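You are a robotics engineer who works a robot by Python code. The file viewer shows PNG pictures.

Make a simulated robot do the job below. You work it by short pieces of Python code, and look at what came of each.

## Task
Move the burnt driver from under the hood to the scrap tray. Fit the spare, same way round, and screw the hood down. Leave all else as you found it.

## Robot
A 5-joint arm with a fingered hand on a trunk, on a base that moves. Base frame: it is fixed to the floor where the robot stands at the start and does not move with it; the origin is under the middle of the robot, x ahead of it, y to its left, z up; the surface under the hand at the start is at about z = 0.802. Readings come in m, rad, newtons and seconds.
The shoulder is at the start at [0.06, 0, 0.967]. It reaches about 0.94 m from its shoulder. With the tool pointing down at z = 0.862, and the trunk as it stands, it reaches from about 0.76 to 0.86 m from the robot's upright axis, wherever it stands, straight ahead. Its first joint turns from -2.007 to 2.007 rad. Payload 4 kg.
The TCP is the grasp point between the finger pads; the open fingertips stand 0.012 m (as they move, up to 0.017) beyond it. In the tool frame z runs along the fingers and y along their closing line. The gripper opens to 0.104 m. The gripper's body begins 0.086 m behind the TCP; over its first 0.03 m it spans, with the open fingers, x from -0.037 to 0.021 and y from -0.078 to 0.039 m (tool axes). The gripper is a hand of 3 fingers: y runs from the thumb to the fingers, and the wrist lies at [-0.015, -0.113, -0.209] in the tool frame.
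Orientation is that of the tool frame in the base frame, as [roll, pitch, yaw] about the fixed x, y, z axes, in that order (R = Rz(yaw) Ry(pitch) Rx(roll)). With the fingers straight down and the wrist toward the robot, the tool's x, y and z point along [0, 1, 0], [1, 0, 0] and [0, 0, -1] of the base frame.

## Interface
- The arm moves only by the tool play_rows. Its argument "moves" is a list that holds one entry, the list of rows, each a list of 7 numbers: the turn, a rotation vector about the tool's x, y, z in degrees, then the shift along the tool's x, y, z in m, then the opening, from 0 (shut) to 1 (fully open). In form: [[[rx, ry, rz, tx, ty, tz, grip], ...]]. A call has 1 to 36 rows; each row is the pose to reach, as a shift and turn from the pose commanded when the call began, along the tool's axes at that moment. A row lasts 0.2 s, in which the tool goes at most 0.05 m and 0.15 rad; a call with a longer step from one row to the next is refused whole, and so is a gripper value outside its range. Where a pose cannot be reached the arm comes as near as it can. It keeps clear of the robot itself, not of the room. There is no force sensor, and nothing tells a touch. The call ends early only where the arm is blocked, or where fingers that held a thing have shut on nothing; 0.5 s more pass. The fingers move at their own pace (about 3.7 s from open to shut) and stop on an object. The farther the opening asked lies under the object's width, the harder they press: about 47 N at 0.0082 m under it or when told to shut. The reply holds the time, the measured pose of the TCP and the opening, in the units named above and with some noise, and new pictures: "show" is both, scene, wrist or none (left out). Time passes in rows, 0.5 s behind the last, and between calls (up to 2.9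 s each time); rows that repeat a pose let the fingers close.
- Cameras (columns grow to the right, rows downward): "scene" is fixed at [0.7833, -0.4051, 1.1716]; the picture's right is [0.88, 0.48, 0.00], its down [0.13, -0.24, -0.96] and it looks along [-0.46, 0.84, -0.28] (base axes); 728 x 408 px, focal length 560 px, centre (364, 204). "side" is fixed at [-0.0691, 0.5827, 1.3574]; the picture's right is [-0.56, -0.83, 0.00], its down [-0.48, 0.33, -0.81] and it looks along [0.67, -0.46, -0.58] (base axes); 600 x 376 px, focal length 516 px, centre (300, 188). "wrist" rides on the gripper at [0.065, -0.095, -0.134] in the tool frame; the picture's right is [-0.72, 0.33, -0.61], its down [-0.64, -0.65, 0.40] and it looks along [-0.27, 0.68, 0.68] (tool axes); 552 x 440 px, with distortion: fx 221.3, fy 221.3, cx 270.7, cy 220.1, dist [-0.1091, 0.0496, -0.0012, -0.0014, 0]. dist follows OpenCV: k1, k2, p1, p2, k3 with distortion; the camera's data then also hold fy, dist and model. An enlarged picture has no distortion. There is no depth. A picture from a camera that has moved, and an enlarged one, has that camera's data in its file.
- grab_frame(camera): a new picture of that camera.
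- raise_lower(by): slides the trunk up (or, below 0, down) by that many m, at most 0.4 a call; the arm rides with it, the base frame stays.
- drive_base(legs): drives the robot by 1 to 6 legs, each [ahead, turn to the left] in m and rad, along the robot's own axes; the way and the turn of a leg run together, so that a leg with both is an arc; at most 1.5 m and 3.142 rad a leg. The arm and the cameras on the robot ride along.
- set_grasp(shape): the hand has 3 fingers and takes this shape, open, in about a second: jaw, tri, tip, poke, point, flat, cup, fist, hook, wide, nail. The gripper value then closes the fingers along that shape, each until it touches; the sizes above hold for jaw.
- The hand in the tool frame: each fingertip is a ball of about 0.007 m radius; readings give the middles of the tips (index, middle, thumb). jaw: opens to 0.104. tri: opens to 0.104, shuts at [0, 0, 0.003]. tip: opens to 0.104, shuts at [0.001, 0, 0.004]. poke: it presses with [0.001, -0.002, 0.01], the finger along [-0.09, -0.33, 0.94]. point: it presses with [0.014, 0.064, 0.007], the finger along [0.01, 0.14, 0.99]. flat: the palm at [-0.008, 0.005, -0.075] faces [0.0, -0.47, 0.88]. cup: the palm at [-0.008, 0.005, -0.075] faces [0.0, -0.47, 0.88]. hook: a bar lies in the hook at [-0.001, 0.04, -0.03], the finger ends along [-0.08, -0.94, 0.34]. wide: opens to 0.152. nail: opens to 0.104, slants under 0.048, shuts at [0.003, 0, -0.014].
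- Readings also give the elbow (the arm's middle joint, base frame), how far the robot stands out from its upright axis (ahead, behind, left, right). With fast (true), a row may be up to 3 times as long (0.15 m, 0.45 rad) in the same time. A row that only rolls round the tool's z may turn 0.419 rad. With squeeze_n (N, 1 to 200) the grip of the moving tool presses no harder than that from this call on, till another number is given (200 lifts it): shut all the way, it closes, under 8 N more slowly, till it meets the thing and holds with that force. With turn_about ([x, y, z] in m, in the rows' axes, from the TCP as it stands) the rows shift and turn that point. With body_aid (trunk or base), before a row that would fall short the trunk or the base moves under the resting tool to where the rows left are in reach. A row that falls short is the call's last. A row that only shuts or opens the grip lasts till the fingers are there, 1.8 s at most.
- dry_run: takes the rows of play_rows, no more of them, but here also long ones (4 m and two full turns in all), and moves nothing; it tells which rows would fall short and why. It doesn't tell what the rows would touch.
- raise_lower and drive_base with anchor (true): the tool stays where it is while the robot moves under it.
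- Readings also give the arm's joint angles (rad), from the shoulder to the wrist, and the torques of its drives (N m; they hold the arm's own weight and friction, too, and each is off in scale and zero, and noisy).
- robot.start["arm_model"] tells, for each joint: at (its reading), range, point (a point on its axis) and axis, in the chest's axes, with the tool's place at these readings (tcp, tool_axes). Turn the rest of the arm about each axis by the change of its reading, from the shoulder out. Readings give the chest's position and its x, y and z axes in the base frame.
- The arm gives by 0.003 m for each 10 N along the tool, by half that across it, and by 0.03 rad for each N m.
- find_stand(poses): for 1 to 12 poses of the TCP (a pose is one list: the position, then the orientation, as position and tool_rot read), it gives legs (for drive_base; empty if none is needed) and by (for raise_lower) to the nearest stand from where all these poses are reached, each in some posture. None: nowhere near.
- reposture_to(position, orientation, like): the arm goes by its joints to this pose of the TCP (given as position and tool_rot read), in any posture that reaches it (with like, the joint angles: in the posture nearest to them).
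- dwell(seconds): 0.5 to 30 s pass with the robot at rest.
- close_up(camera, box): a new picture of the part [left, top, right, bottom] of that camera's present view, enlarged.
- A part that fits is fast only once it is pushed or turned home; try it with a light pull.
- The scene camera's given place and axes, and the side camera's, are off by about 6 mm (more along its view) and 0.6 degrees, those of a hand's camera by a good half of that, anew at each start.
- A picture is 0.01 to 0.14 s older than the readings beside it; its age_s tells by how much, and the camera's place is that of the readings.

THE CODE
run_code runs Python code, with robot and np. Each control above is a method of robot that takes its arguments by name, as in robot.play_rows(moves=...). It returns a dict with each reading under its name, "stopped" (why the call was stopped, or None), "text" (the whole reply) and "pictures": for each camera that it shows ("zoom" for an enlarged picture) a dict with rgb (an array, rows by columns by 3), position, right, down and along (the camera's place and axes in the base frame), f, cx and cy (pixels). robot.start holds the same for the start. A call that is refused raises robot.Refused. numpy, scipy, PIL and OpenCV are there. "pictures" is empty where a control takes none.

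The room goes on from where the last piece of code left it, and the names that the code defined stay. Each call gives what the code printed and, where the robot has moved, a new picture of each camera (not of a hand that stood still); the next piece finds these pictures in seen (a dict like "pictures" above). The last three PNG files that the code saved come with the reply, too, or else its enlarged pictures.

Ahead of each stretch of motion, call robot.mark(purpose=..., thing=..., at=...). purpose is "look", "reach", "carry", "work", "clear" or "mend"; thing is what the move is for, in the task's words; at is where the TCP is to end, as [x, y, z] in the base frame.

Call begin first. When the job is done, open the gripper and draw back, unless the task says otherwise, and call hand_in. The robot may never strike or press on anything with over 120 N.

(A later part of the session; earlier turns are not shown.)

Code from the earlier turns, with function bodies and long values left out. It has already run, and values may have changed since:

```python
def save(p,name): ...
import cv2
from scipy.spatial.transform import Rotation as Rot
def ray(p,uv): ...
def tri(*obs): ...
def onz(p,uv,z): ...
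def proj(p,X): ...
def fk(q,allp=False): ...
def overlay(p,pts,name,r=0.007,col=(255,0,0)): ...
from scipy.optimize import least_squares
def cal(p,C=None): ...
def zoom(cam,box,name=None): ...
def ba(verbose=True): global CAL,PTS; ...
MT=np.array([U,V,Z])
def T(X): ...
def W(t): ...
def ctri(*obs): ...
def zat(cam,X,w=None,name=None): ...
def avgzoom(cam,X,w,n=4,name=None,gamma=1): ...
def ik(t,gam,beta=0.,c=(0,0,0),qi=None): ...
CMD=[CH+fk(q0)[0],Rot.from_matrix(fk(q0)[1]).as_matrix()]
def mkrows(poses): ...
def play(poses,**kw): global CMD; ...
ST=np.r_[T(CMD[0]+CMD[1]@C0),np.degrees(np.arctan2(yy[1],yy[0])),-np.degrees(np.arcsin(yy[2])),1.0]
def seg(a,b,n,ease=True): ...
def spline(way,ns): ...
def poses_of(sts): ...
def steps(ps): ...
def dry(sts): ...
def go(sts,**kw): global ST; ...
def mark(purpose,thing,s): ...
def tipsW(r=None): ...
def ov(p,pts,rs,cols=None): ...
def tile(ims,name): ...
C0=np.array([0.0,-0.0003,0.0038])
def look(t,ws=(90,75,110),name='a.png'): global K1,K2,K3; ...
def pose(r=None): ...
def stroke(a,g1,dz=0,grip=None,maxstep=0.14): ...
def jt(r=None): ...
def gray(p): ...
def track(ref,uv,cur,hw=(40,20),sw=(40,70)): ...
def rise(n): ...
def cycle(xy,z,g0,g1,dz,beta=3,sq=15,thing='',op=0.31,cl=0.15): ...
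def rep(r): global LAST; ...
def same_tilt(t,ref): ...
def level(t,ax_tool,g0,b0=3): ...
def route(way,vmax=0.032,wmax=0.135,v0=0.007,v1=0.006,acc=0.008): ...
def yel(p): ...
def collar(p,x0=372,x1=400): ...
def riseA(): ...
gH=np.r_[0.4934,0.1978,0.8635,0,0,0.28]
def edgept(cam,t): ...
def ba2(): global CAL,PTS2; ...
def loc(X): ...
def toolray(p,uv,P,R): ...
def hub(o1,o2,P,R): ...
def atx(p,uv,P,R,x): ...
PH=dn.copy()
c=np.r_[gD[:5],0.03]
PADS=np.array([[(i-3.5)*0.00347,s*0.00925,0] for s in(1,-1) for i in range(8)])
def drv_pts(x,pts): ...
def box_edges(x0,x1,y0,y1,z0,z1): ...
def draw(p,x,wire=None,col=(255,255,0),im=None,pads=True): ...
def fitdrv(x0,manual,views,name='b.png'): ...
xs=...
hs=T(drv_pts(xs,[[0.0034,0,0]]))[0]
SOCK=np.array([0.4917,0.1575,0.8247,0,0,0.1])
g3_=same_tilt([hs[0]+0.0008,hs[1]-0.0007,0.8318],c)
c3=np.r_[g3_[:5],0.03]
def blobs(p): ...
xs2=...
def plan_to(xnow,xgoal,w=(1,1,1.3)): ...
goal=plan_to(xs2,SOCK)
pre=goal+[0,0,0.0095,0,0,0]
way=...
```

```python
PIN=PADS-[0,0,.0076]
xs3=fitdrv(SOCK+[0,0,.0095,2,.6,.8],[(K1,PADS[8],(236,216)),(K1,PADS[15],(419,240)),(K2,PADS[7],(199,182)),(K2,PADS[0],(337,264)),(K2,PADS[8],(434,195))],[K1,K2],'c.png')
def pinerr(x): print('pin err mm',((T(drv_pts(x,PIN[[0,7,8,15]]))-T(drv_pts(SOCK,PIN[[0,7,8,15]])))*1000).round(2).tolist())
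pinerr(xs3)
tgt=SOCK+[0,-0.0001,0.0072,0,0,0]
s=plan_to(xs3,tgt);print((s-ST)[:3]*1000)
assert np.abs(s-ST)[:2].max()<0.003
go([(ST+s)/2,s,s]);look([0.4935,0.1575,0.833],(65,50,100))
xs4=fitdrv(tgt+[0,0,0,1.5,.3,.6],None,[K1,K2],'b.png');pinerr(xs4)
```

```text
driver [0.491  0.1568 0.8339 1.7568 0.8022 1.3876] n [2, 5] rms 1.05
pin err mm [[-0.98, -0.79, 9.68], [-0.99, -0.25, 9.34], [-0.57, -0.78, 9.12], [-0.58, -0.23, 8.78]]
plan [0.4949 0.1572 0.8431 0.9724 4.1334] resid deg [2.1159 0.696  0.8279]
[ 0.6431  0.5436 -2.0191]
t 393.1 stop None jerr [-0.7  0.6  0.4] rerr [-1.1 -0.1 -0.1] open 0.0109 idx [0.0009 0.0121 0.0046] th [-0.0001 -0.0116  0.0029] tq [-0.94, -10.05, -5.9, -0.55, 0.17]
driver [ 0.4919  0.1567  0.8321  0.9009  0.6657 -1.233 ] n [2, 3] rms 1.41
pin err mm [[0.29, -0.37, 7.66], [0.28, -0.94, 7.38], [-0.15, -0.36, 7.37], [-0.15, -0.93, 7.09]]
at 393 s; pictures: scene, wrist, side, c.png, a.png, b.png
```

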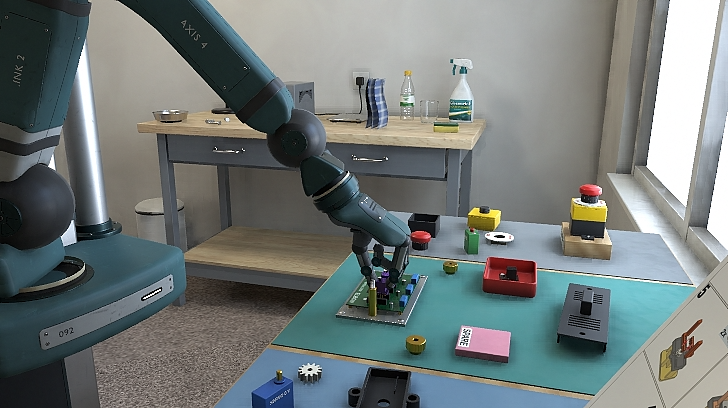

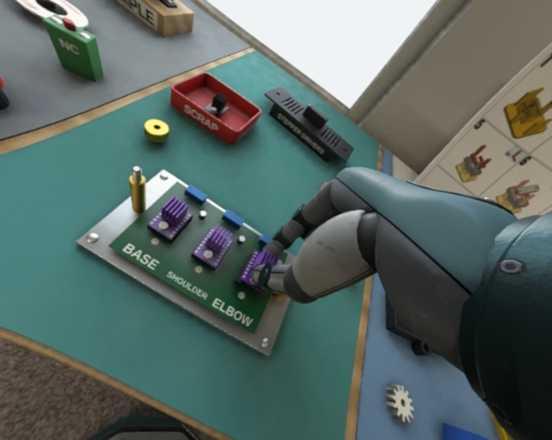

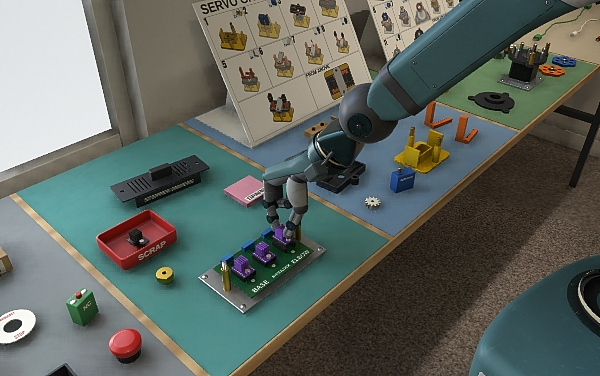

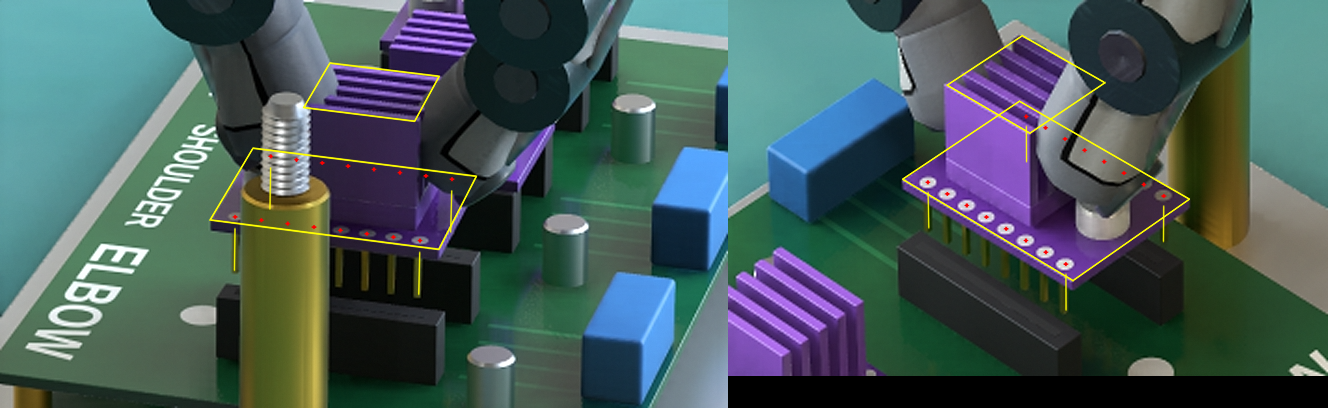

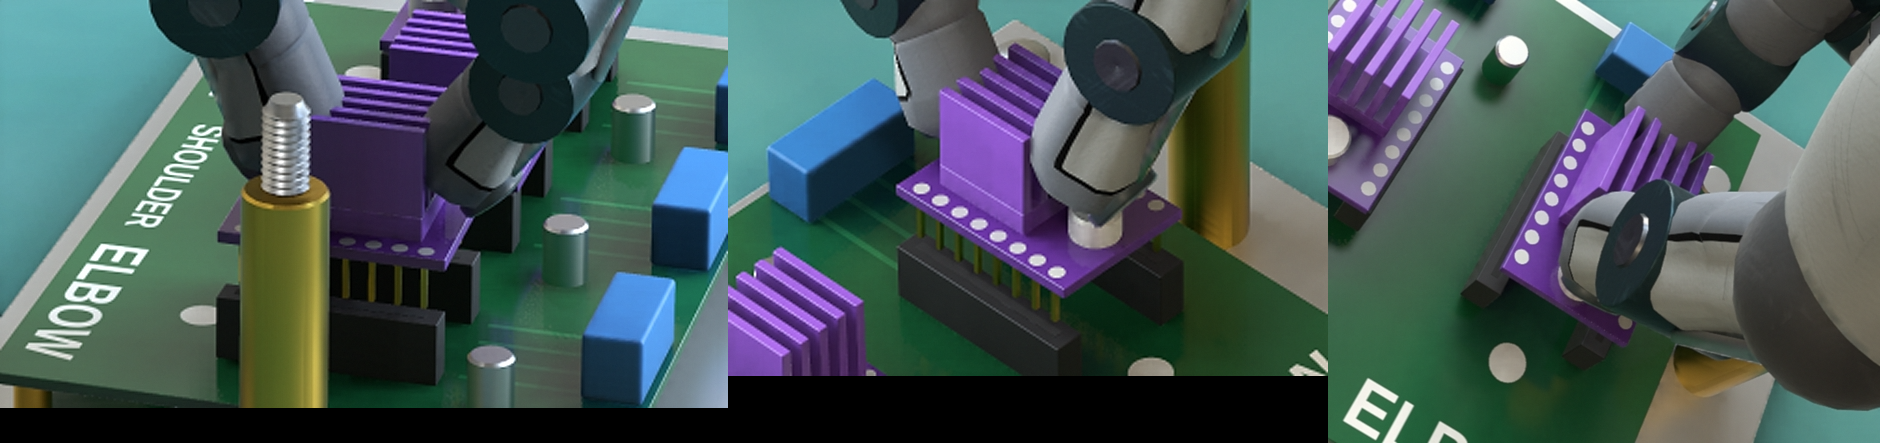

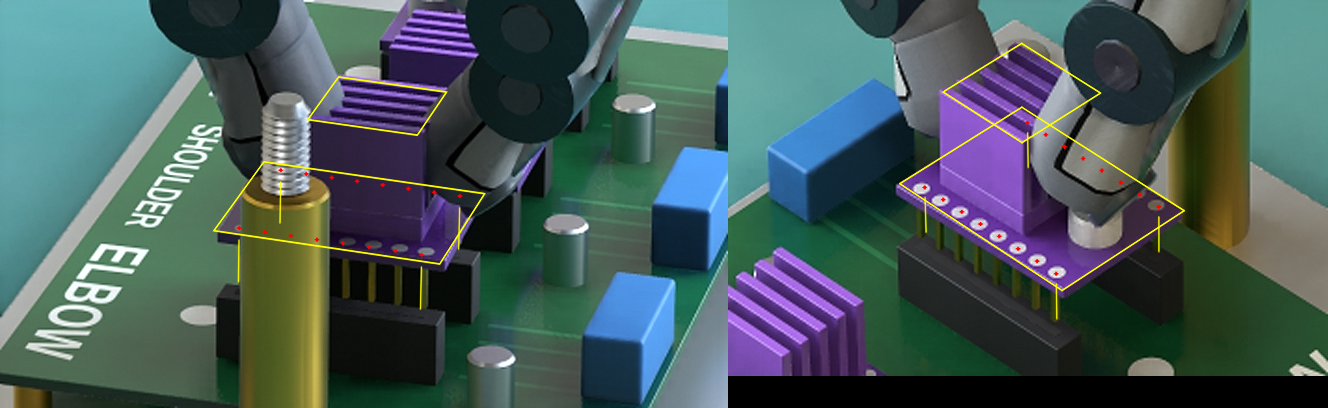

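```python
def refine(p,uv):
    g=cv2.GaussianBlur(np.asarray(p['rgb']).astype(np.float32)[...,1],(0,0),0.8);x,y=int(round(uv[0])),int(round(uv[1]))
    w=g[y-11:y+12,x-14:x+15]
    if w.shape!=(23,29): return None
    c=w[10:13,13:16].mean();lo=np.percentile(w,25)
    if c<1.5*lo: return None
    n,lab=cv2.connectedComponents((w>(c+lo)/2).astype(np.uint8),connectivity=4);m=lab==lab[11,14]
    if lab[11,14]==0 or m[0].any() or m[-1].any() or m[:,0].any() or m[:,-1].any() or m.sum()<50: return None
    jj,ii=np.where(m);return np.array([x-14+ii.mean(),y-11+jj.mean()])
def fit2(x0,sel,extra=[],name='b.png'):
    x=np.array(x0,float)
    for it in range(2):
        ob=list(extra)
        for p,ids in sel:
            for i in ids:
                r=refine(p,proj(cal(p),drv_pts(x,[PADS[i]]))[0])
                if r is not None: ob.append((p,PADS[i],r))
        s=least_squares(lambda x:np.concatenate([proj(cal(p),drv_pts(x,[m]))[0]-uv for p,m,uv in ob]),x,x_scale=[.001]*3+[1]*3,loss='soft_l1');x=s.x
    print('driver',x,[sum(o[0] is p for o in ob) for p,_ in sel],'rms %.2f'%np.sqrt(np.mean(s.fun**2)))
    tile([draw(p,x) for p,_ in sel],name);return x
xs4=fit2([0.4917,0.1573,0.8322,2,.6,.8],[(K1,[13,14,15]),(K2,list(range(9)))],[(K1,np.array([-.015,-.011,0]),(218,232))]);pinerr(xs4)
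```

```text
driver [0.492  0.1571 0.8323 1.6732 0.229  0.6645] [4, 9] rms 0.30
pin err mm [[0.18, -0.29, 7.89], [0.18, -0.05, 7.8], [0.36, -0.28, 7.35], [0.36, -0.04, 7.26]]
at 393 s; pictures: b.png
```

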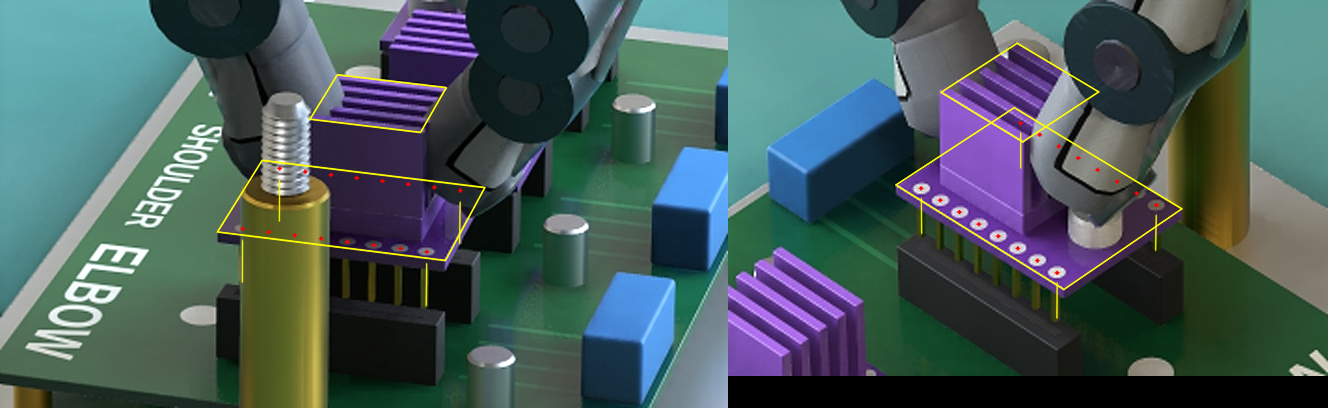

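```python
s0=ST+[-0.0002,0.0002,0,0,0,0]
mark('work','spare driver',s0-[0,0,.0076,0,0,0])
go([s0-[0,0,z,0,0,0] for z in(.001,.002,.003,.0045,.006,.0075)]);look([0.4935,0.1575,0.833],(65,50,100))
tile([draw(k,SOCK) for k in(K1,K2)],'b.png')
```

```text
t 394.6 stop None jerr [-0.8  0.3  0.8] rerr [-1.3  0.7 -0.2] open 0.011 idx [0.0009 0.0121 0.0046] th [-0.0001 -0.0116  0.0029] tq [-0.88, -9.25, -5.35, -0.51, 0.06]
at 395 s; pictures: scene, wrist, side, a.png, b.png
```

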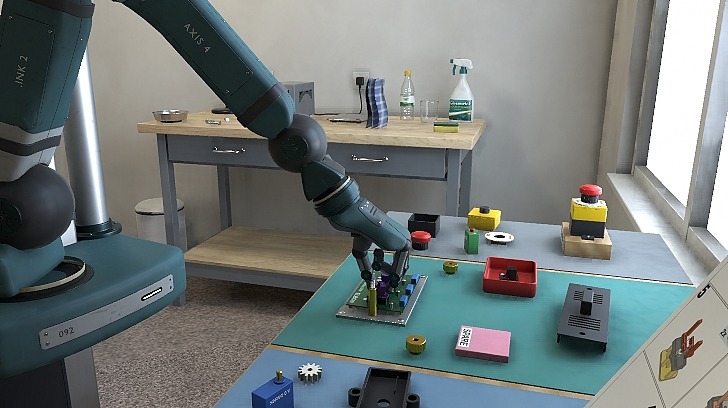

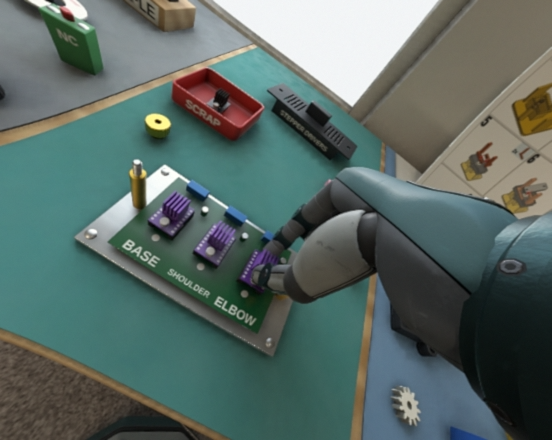

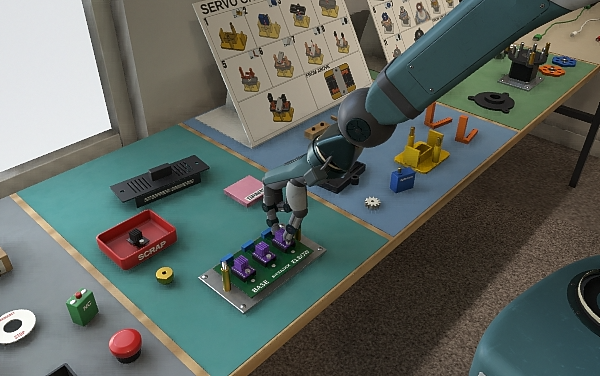

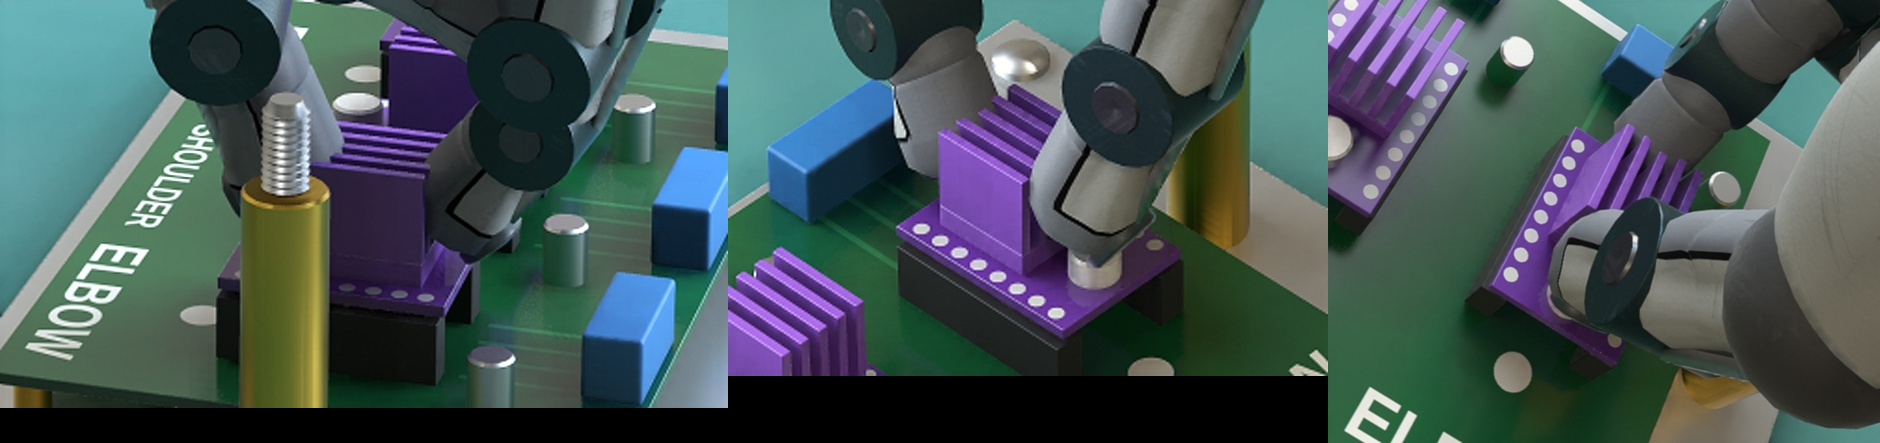

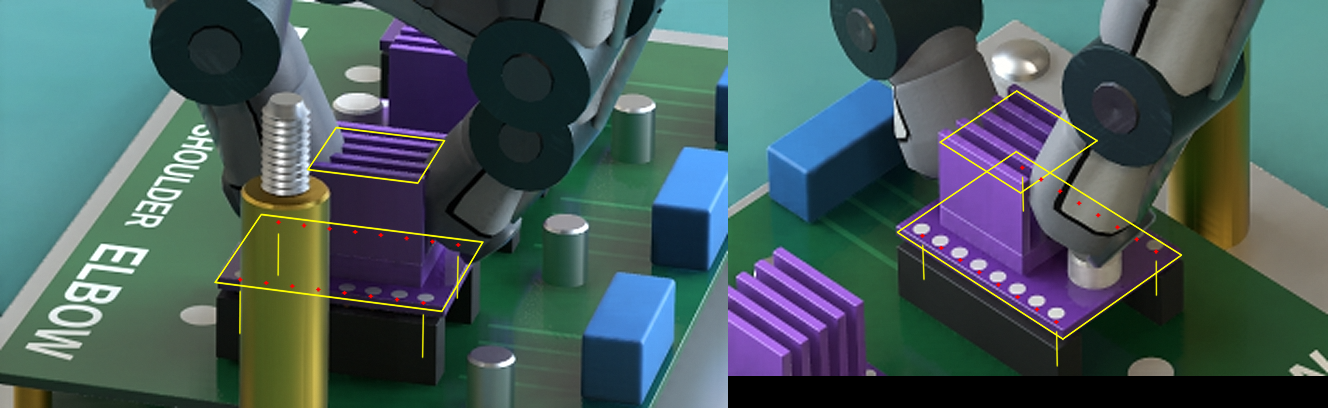

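```python
sIn=ST.copy()
go([sIn-[0,0,z,0,0,0] for z in(.0015,.003,.0045,.0055)],squeeze_n=25);look([0.4935,0.1575,0.833],(65,50,100))
x5=fit2(SOCK,[(K1,[12,13,14,15]),(K2,list(range(9)))]);pinerr(x5)
```

```text
t 395.5 stop None jerr [-0.9  0.2  4. ] rerr [-0.9  0.2  4.8] open 0.0101 idx [0.0007 0.011  0.0038] th [-0.0001 -0.0118  0.0023] tq [-0.11, -5.3, -2.63, -0.02, -0.03]
driver [ 0.4917  0.1574  0.8247 -0.0202 -0.0197  0.5534] [4, 9] rms 0.11
pin err mm [[-0.07, -0.17, 0.02], [-0.07, 0.02, 0.03], [0.08, -0.17, 0.03], [0.07, 0.02, 0.04]]
at 396 s; pictures: scene, wrist, side, a.png, b.png
```

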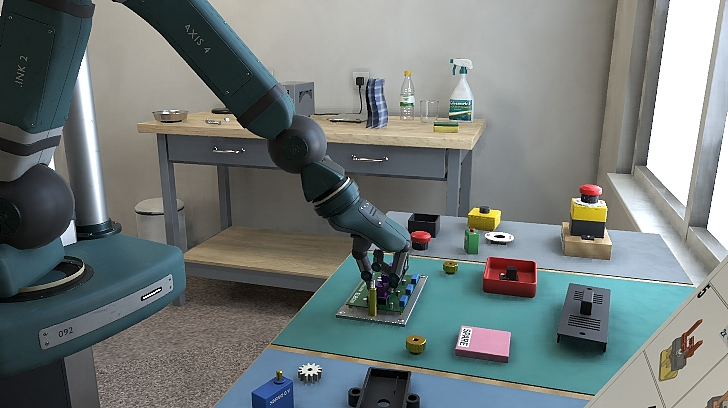

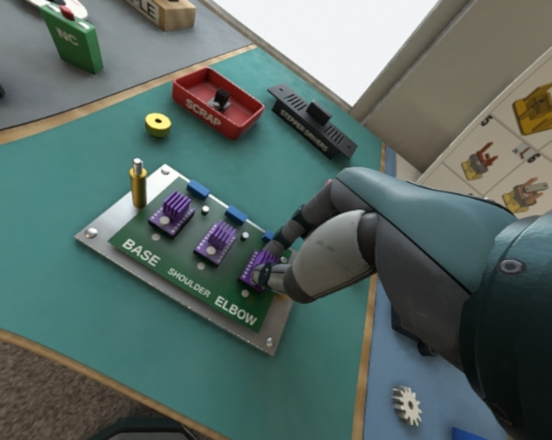

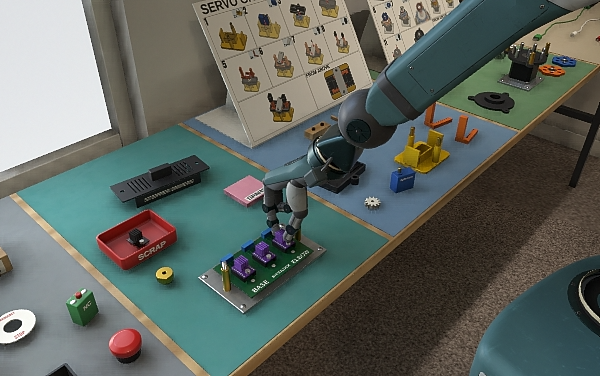

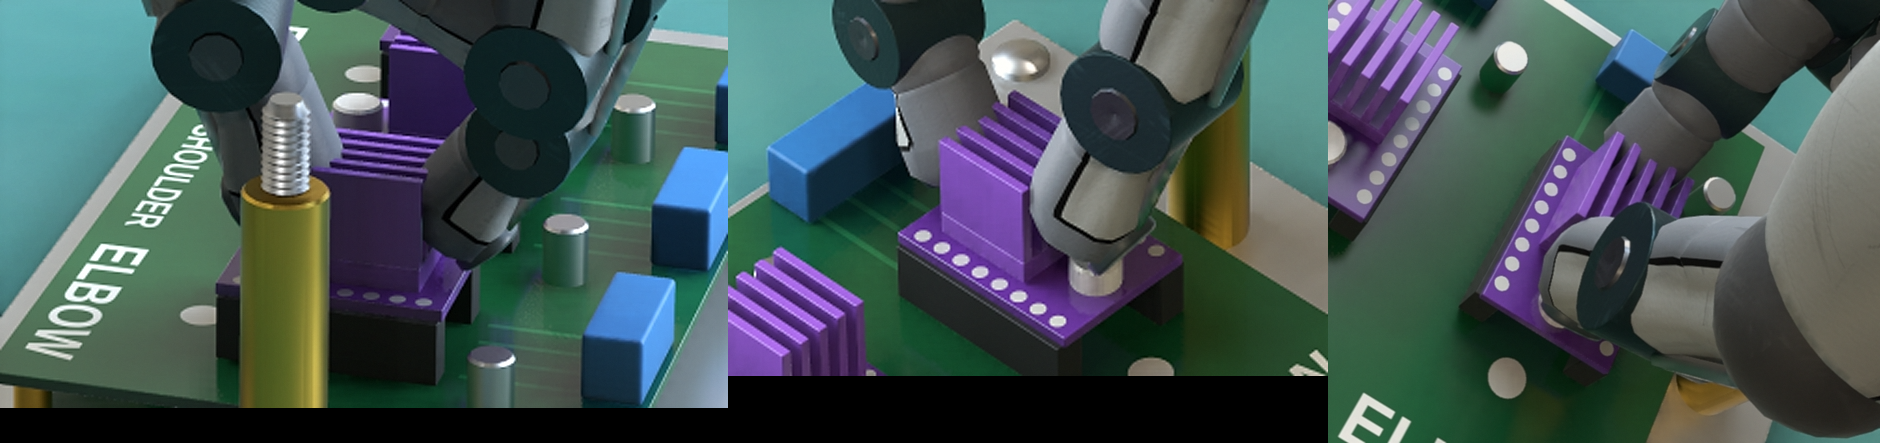

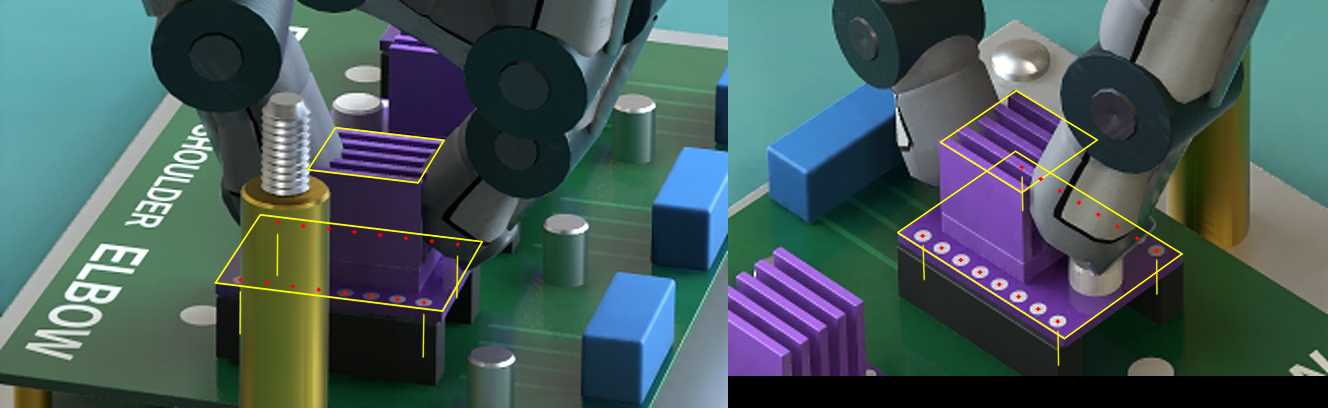

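```python
sP=ST.copy()
go([sP+[0,0,z,0,0,0] for z in(.0025,.004,.005,.005)]);look([0.4935,0.1575,0.833],(65,50,100))
x6=fit2(SOCK,[(K1,[12,13,14,15]),(K2,list(range(9)))]);pinerr(x6)
```

```text
t 396.4 stop None jerr [-1.5  0.  -0.2] rerr [-0.8  0.3 -0.1] open 0.01 idx [0.0007 0.011  0.0038] th [-0.0001 -0.0118  0.0023] tq [-0.08, -10.31, -5.49, -0.66, 0.08]
driver [0.4917 0.1575 0.8247 0.0461 0.1649 0.6189] [4, 9] rms 0.14
pin err mm [[-0.12, -0.15, 0.08], [-0.12, 0.07, 0.01], [0.05, -0.15, 0.07], [0.05, 0.07, -0.0]]
at 396 s; pictures: scene, wrist, side, a.png, b.png
```

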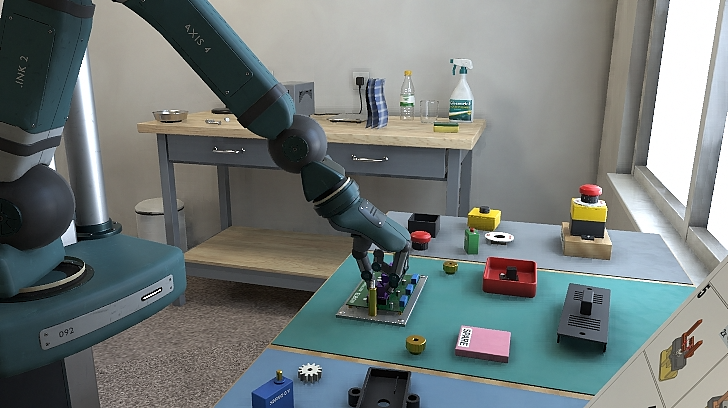

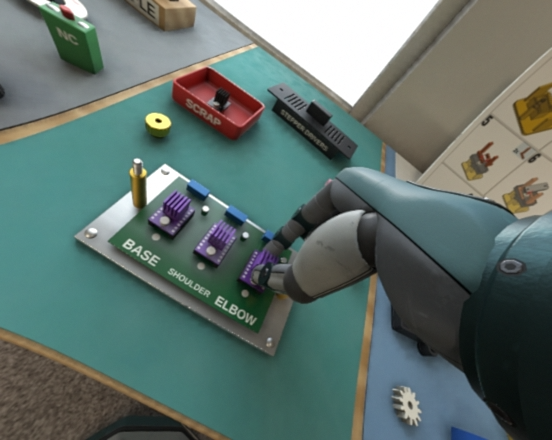

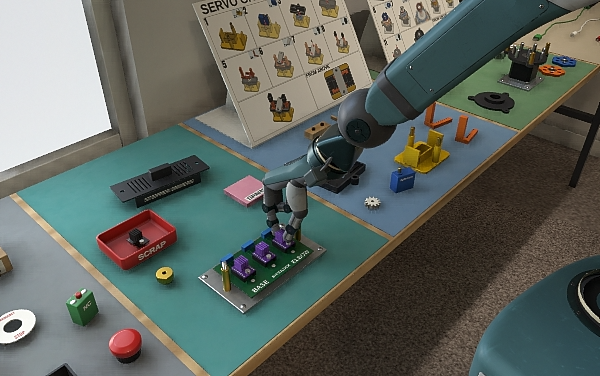

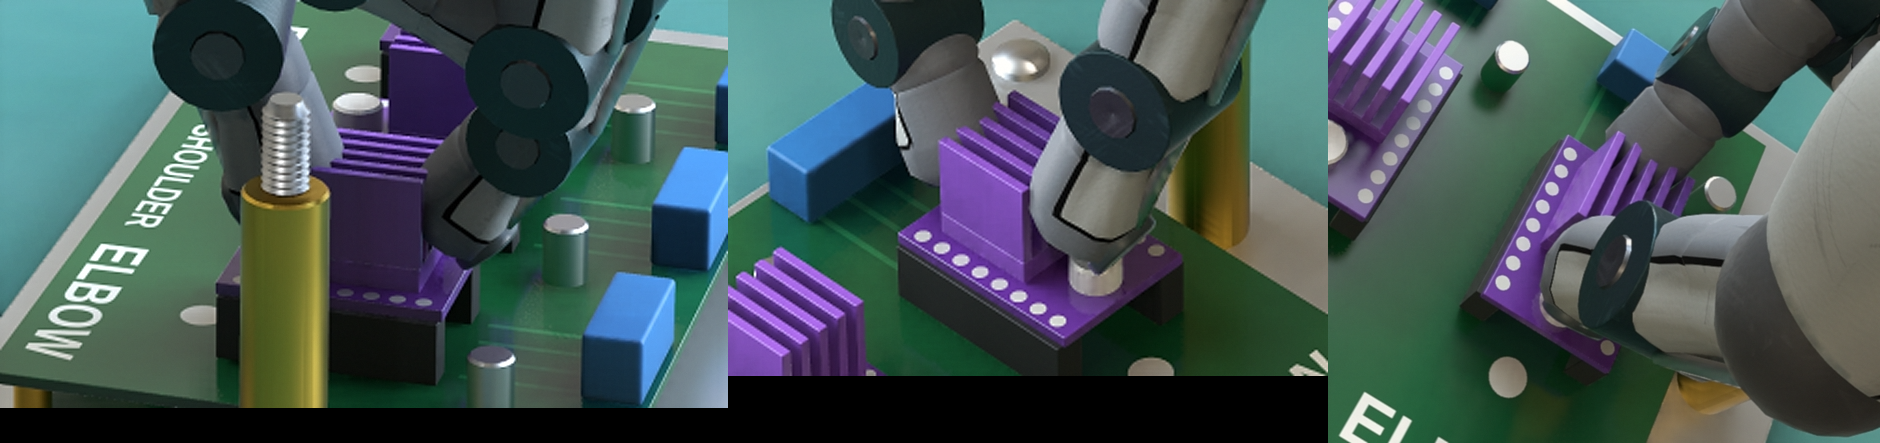

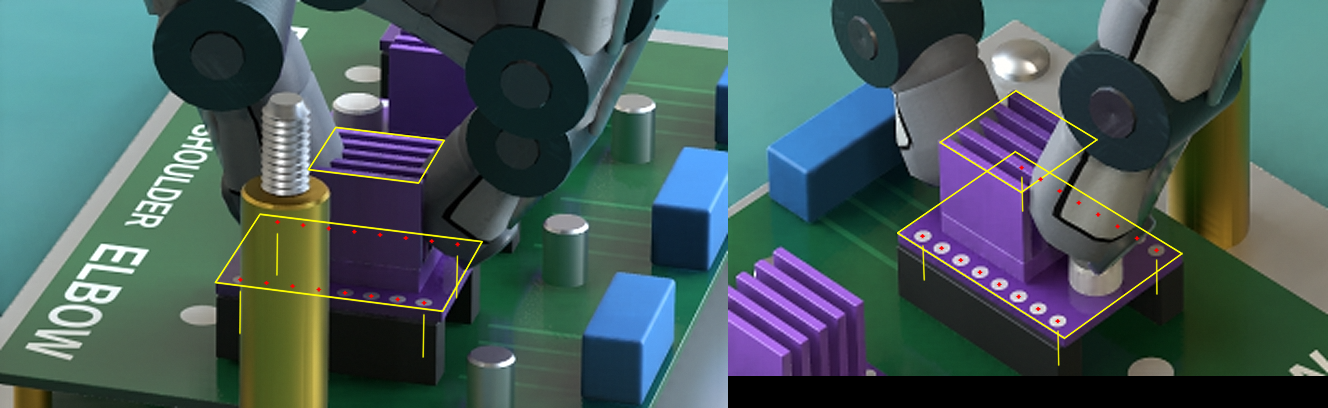

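```python
sN=ST.copy()
go([sN+[0,0,.001,0,0,0]]);look([0.4935,0.1575,0.833],(65,50,100))
x6=fit2(SOCK,[(K1,[12,13,14,15]),(K2,list(range(9)))]);pinerr(x6)
w1=zat('scene',W([0.775,0.185,0.825]),170);w2=zat('side',W([0.775,0.185,0.825]),120);tile([w1['rgb'],w2['rgb']],'c.png')
```

```text
t 396.9 stop None jerr [-1.5  0.  -1.2] rerr [-0.8  0.2 -0.9] open 0.01 idx [0.001  0.0125 0.0036] th [-0.0001 -0.0118  0.0023] tq [0.25, -11.66, -6.0, -0.62, 0.07]
driver [0.4917 0.1575 0.8247 0.0572 0.1573 0.6291] [4, 9] rms 0.14
pin err mm [[-0.12, -0.15, 0.08], [-0.12, 0.07, 0.02], [0.05, -0.15, 0.07], [0.05, 0.07, -0.0]]
at 397 s; pictures: scene, wrist, side, a.png, b.png, c.png
```

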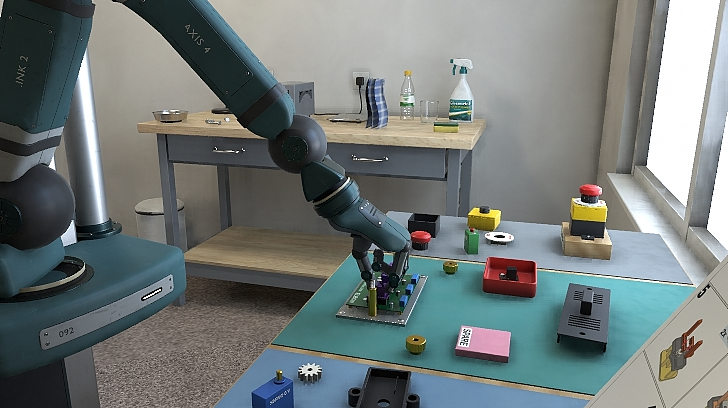

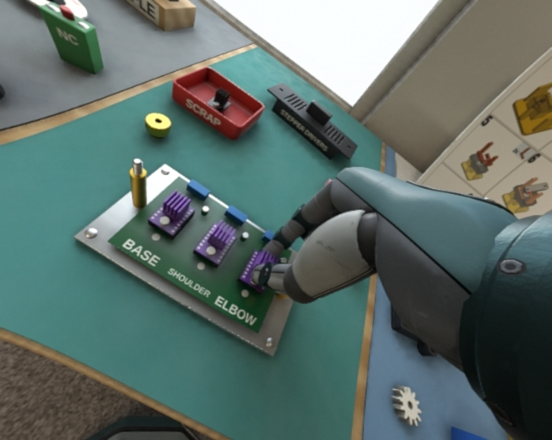

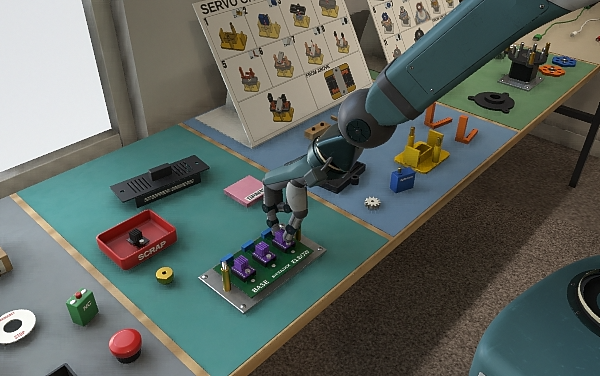

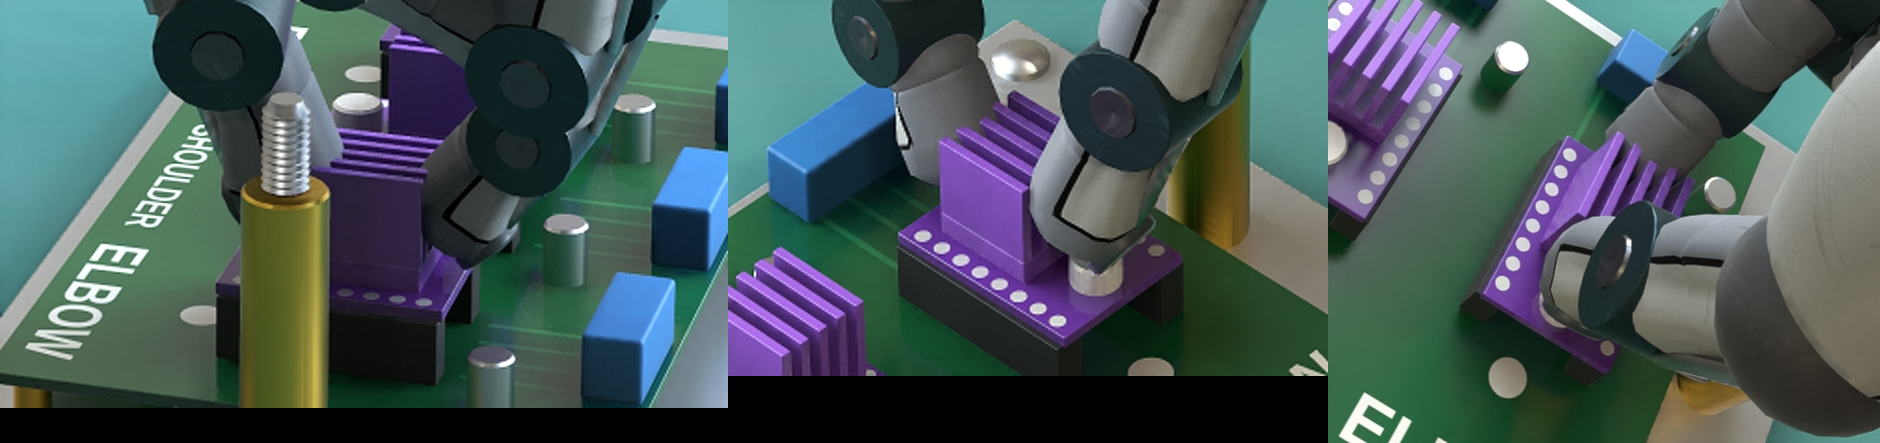

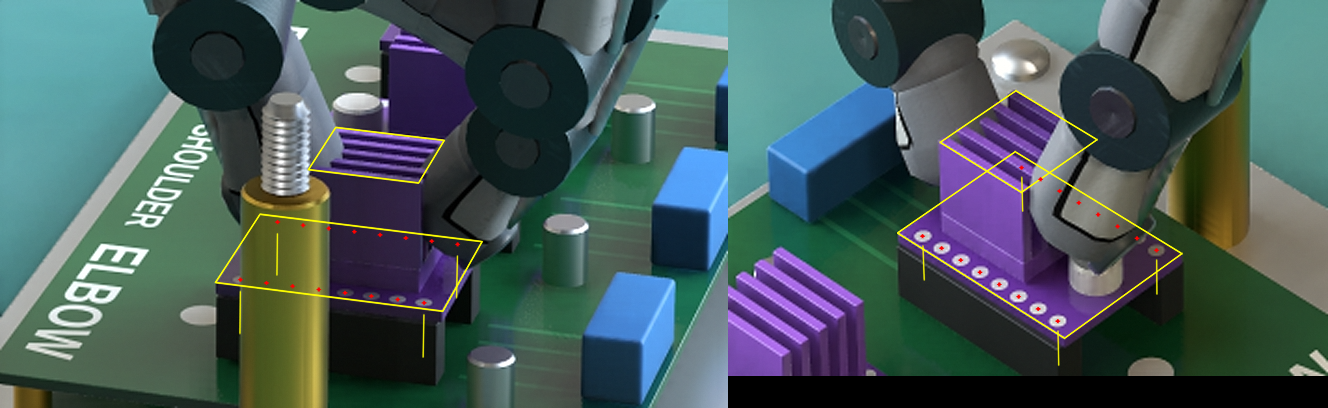

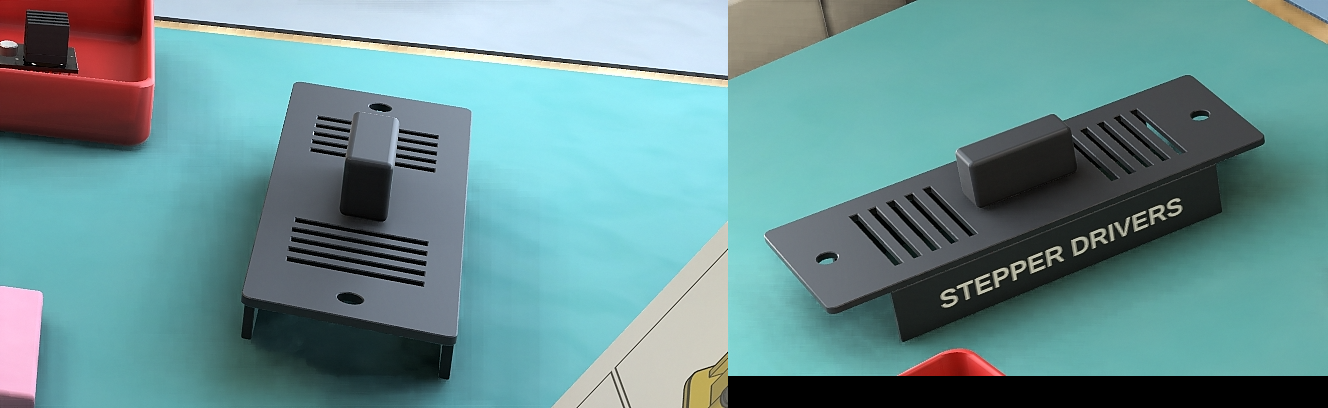

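```python
hb=T(ctri((w1,(350,298)),(w2,(472,115.5)))[0]);ha=T(ctri((w1,(380,107)),(w2,(99,258)))[0]);hc=(ha+hb)/2;hy=np.degrees(np.arctan2(-(ha-hb)[0],(ha-hb)[1]));print(hb,ha,hc,hy,PH)
op=sN.copy();op[5]=0.24
mark('clear','spare driver',op);go([sN,op])
gH2=np.r_[hc[0]+0.0004,hc[1]-0.0012,0.8392,-9.0,0,0.26];print(gH2,same_tilt(gH2[:3],gH))
mark('reach','hood',gH2)
go(route([op,op+[0,0,.022,0,0,0],np.r_[0.53,0.16,0.878,0,4,.26],np.r_[0.75,0.183,0.878,-8.5,0,.26],gH2+[0,0,.02,0,0,0],gH2],v0=.003,v1=.002))
look(ST[:3])
f1=avgzoom('scene',W([0.492,0.185,0.835]),90,3,None,0.9);f2=avgzoom('side',W([0.492,0.2,0.835]),110,3,None,0.9);tile([f1['rgb'],f2['rgb']],'b.png')
u1=zat('scene',W([0.4917,0.1252,0.857]),50);u2=zat('side',W([0.4917,0.1252,0.857]),50);u3=zat('scene',W([0.4914,0.2737,0.857]),50);u4=zat('side',W([0.4914,0.2737,0.857]),50)
tile([np.asarray(u1['rgb'])[100:300,264:464],np.asarray(u2['rgb'])[100:300,200:400],np.asarray(u3['rgb'])[100:300,264:464],np.asarray(u4['rgb'])[100:300,200:400]],'c.png')
```

```text
[0.7653 0.1138 0.8274] [0.786  0.2604 0.8276] [0.7757 0.1871 0.8275] -8.034917228108396 [ 0.775   0.185   0.8372 -9.1263  0.      0.04  ]
t 398.4 stop None jerr [0.1 0.6 0.8] rerr [ 1.1 -0.3 -0.4] open 0.0259 idx [-0.0002  0.0196  0.0043] th [ 0.0002 -0.0216  0.0033] tq [-0.53, -10.91, -5.86, -0.53, 0.12]
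[ 0.7761  0.1859  0.8392 -9.      0.      0.26  ] [ 0.7761  0.1859  0.8392 -9.0776  0.      0.28  ]
t 401.7 stop None jerr [-1.9  0.6 -0.5] rerr [-0.5  0.2 -0.2] open 0.0265 idx [0.0007 0.0209 0.0039] th [ 0.0002 -0.0216  0.0033] tq [-0.6, -19.9, -7.2, -0.66, 0.14]
at 402 s; pictures: scene, wrist, side, a.png, b.png, c.png
```

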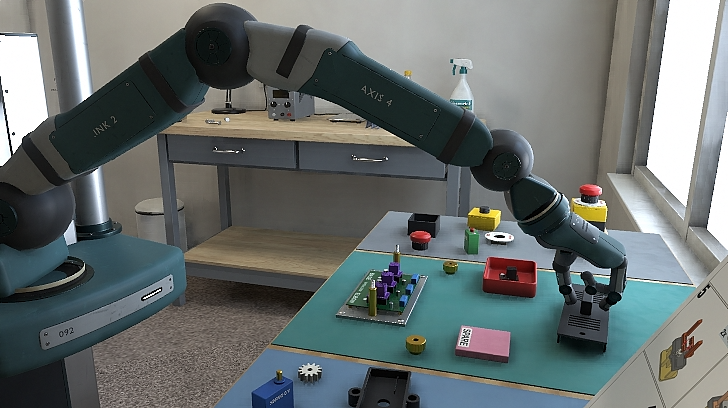

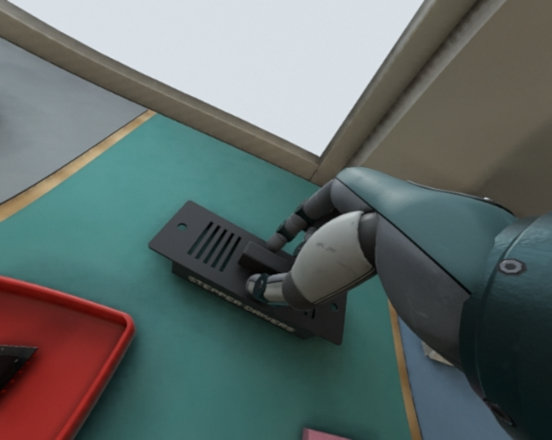

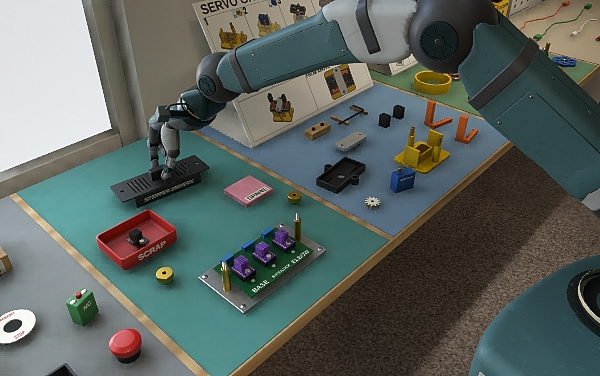

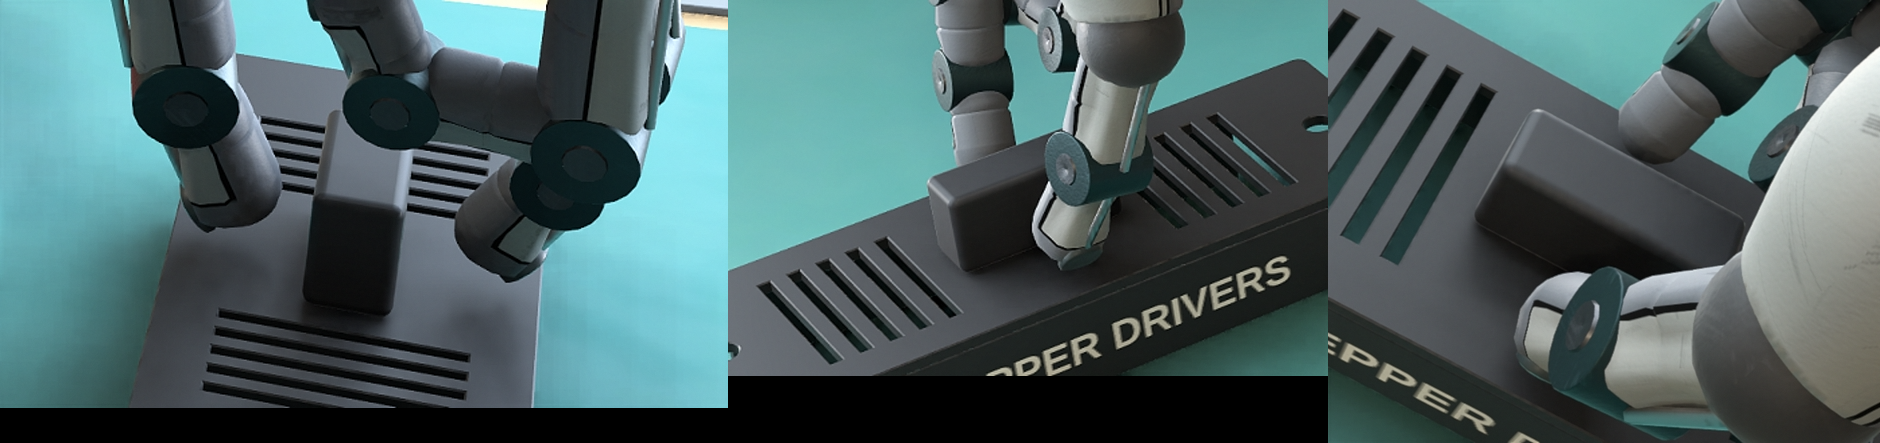

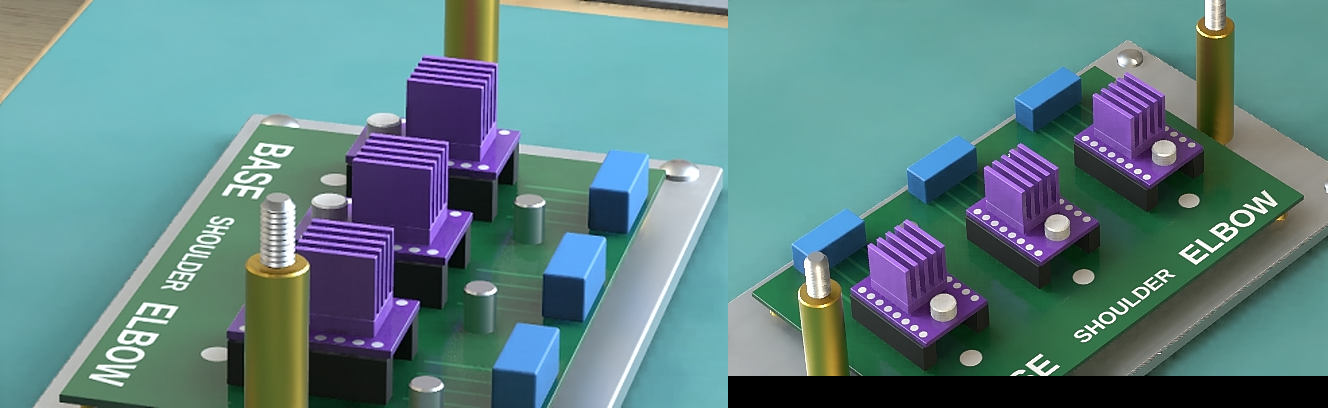

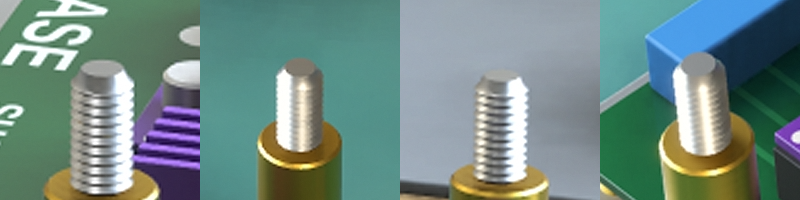

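```python
SB=T(ctri((u1,(365,168)),(u2,(300,165)))[0]);SA=T(ctri((u3,(365,175)),(u4,(298,162)))[0]);print(SB,SA)
cH=np.r_[gH2[:5],0.04]
go([cH],squeeze_n=20)
sc_=(SA+SB)/2
goalH=same_tilt([sc_[0]+0.0008,sc_[1]-0.0012,0.8635],cH);goalH[3]-=0.5;print(goalH)
mark('carry','hood',goalH)
pre=goalH+[0,0,0.017,0,0,0]
way=[cH,cH+[0,0,.03,0,0,0],same_tilt([0.72,0.188,0.908],cH),same_tilt([0.53,0.197,0.916],goalH),goalH+[0,0,.042,0,0,0],pre]
go(route(way,v0=.003,v1=.002,acc=.006))
def lookH(dz):
    global H1,H2,H3,H4
    H1=zat('scene',W([*SB[:2],0.8515+dz]),90);H2=zat('side',W([*SB[:2],0.8515+dz]),70);H3=zat('scene',W([*SA[:2],0.8515+dz]),90);H4=zat('side',W([*SA[:2],0.8515+dz]),70)
    tile([H1['rgb'],H2['rgb']],'a.png');tile([H3['rgb'],H4['rgb']],'b.png')
lookH(0.017)
```

```text
[0.4918 0.1251 0.8607] [0.4916 0.2733 0.8606]
t 403.2 stop None jerr [-1.4  0.7 -0.4] rerr [-0.1  0.4 -0.7] open 0.0125 idx [0.0022 0.0101 0.0034] th [-0.0002 -0.012   0.0021] tq [-0.74, -20.1, -7.58, -0.69, 0.13]
[ 0.4925  0.198   0.8635 -0.3613  0.      0.04  ]
t 406.8 stop None jerr [-0.8  0.6 -0.9] rerr [-1.4 -0.8 -1.7] open 0.0123 idx [0.0036 0.0112 0.0026] th [ 0.0019 -0.0117  0.0017] tq [-0.7, -10.06, -7.01, -0.68, 0.13]
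at 407 s; pictures: scene, wrist, side, a.png, b.png
```

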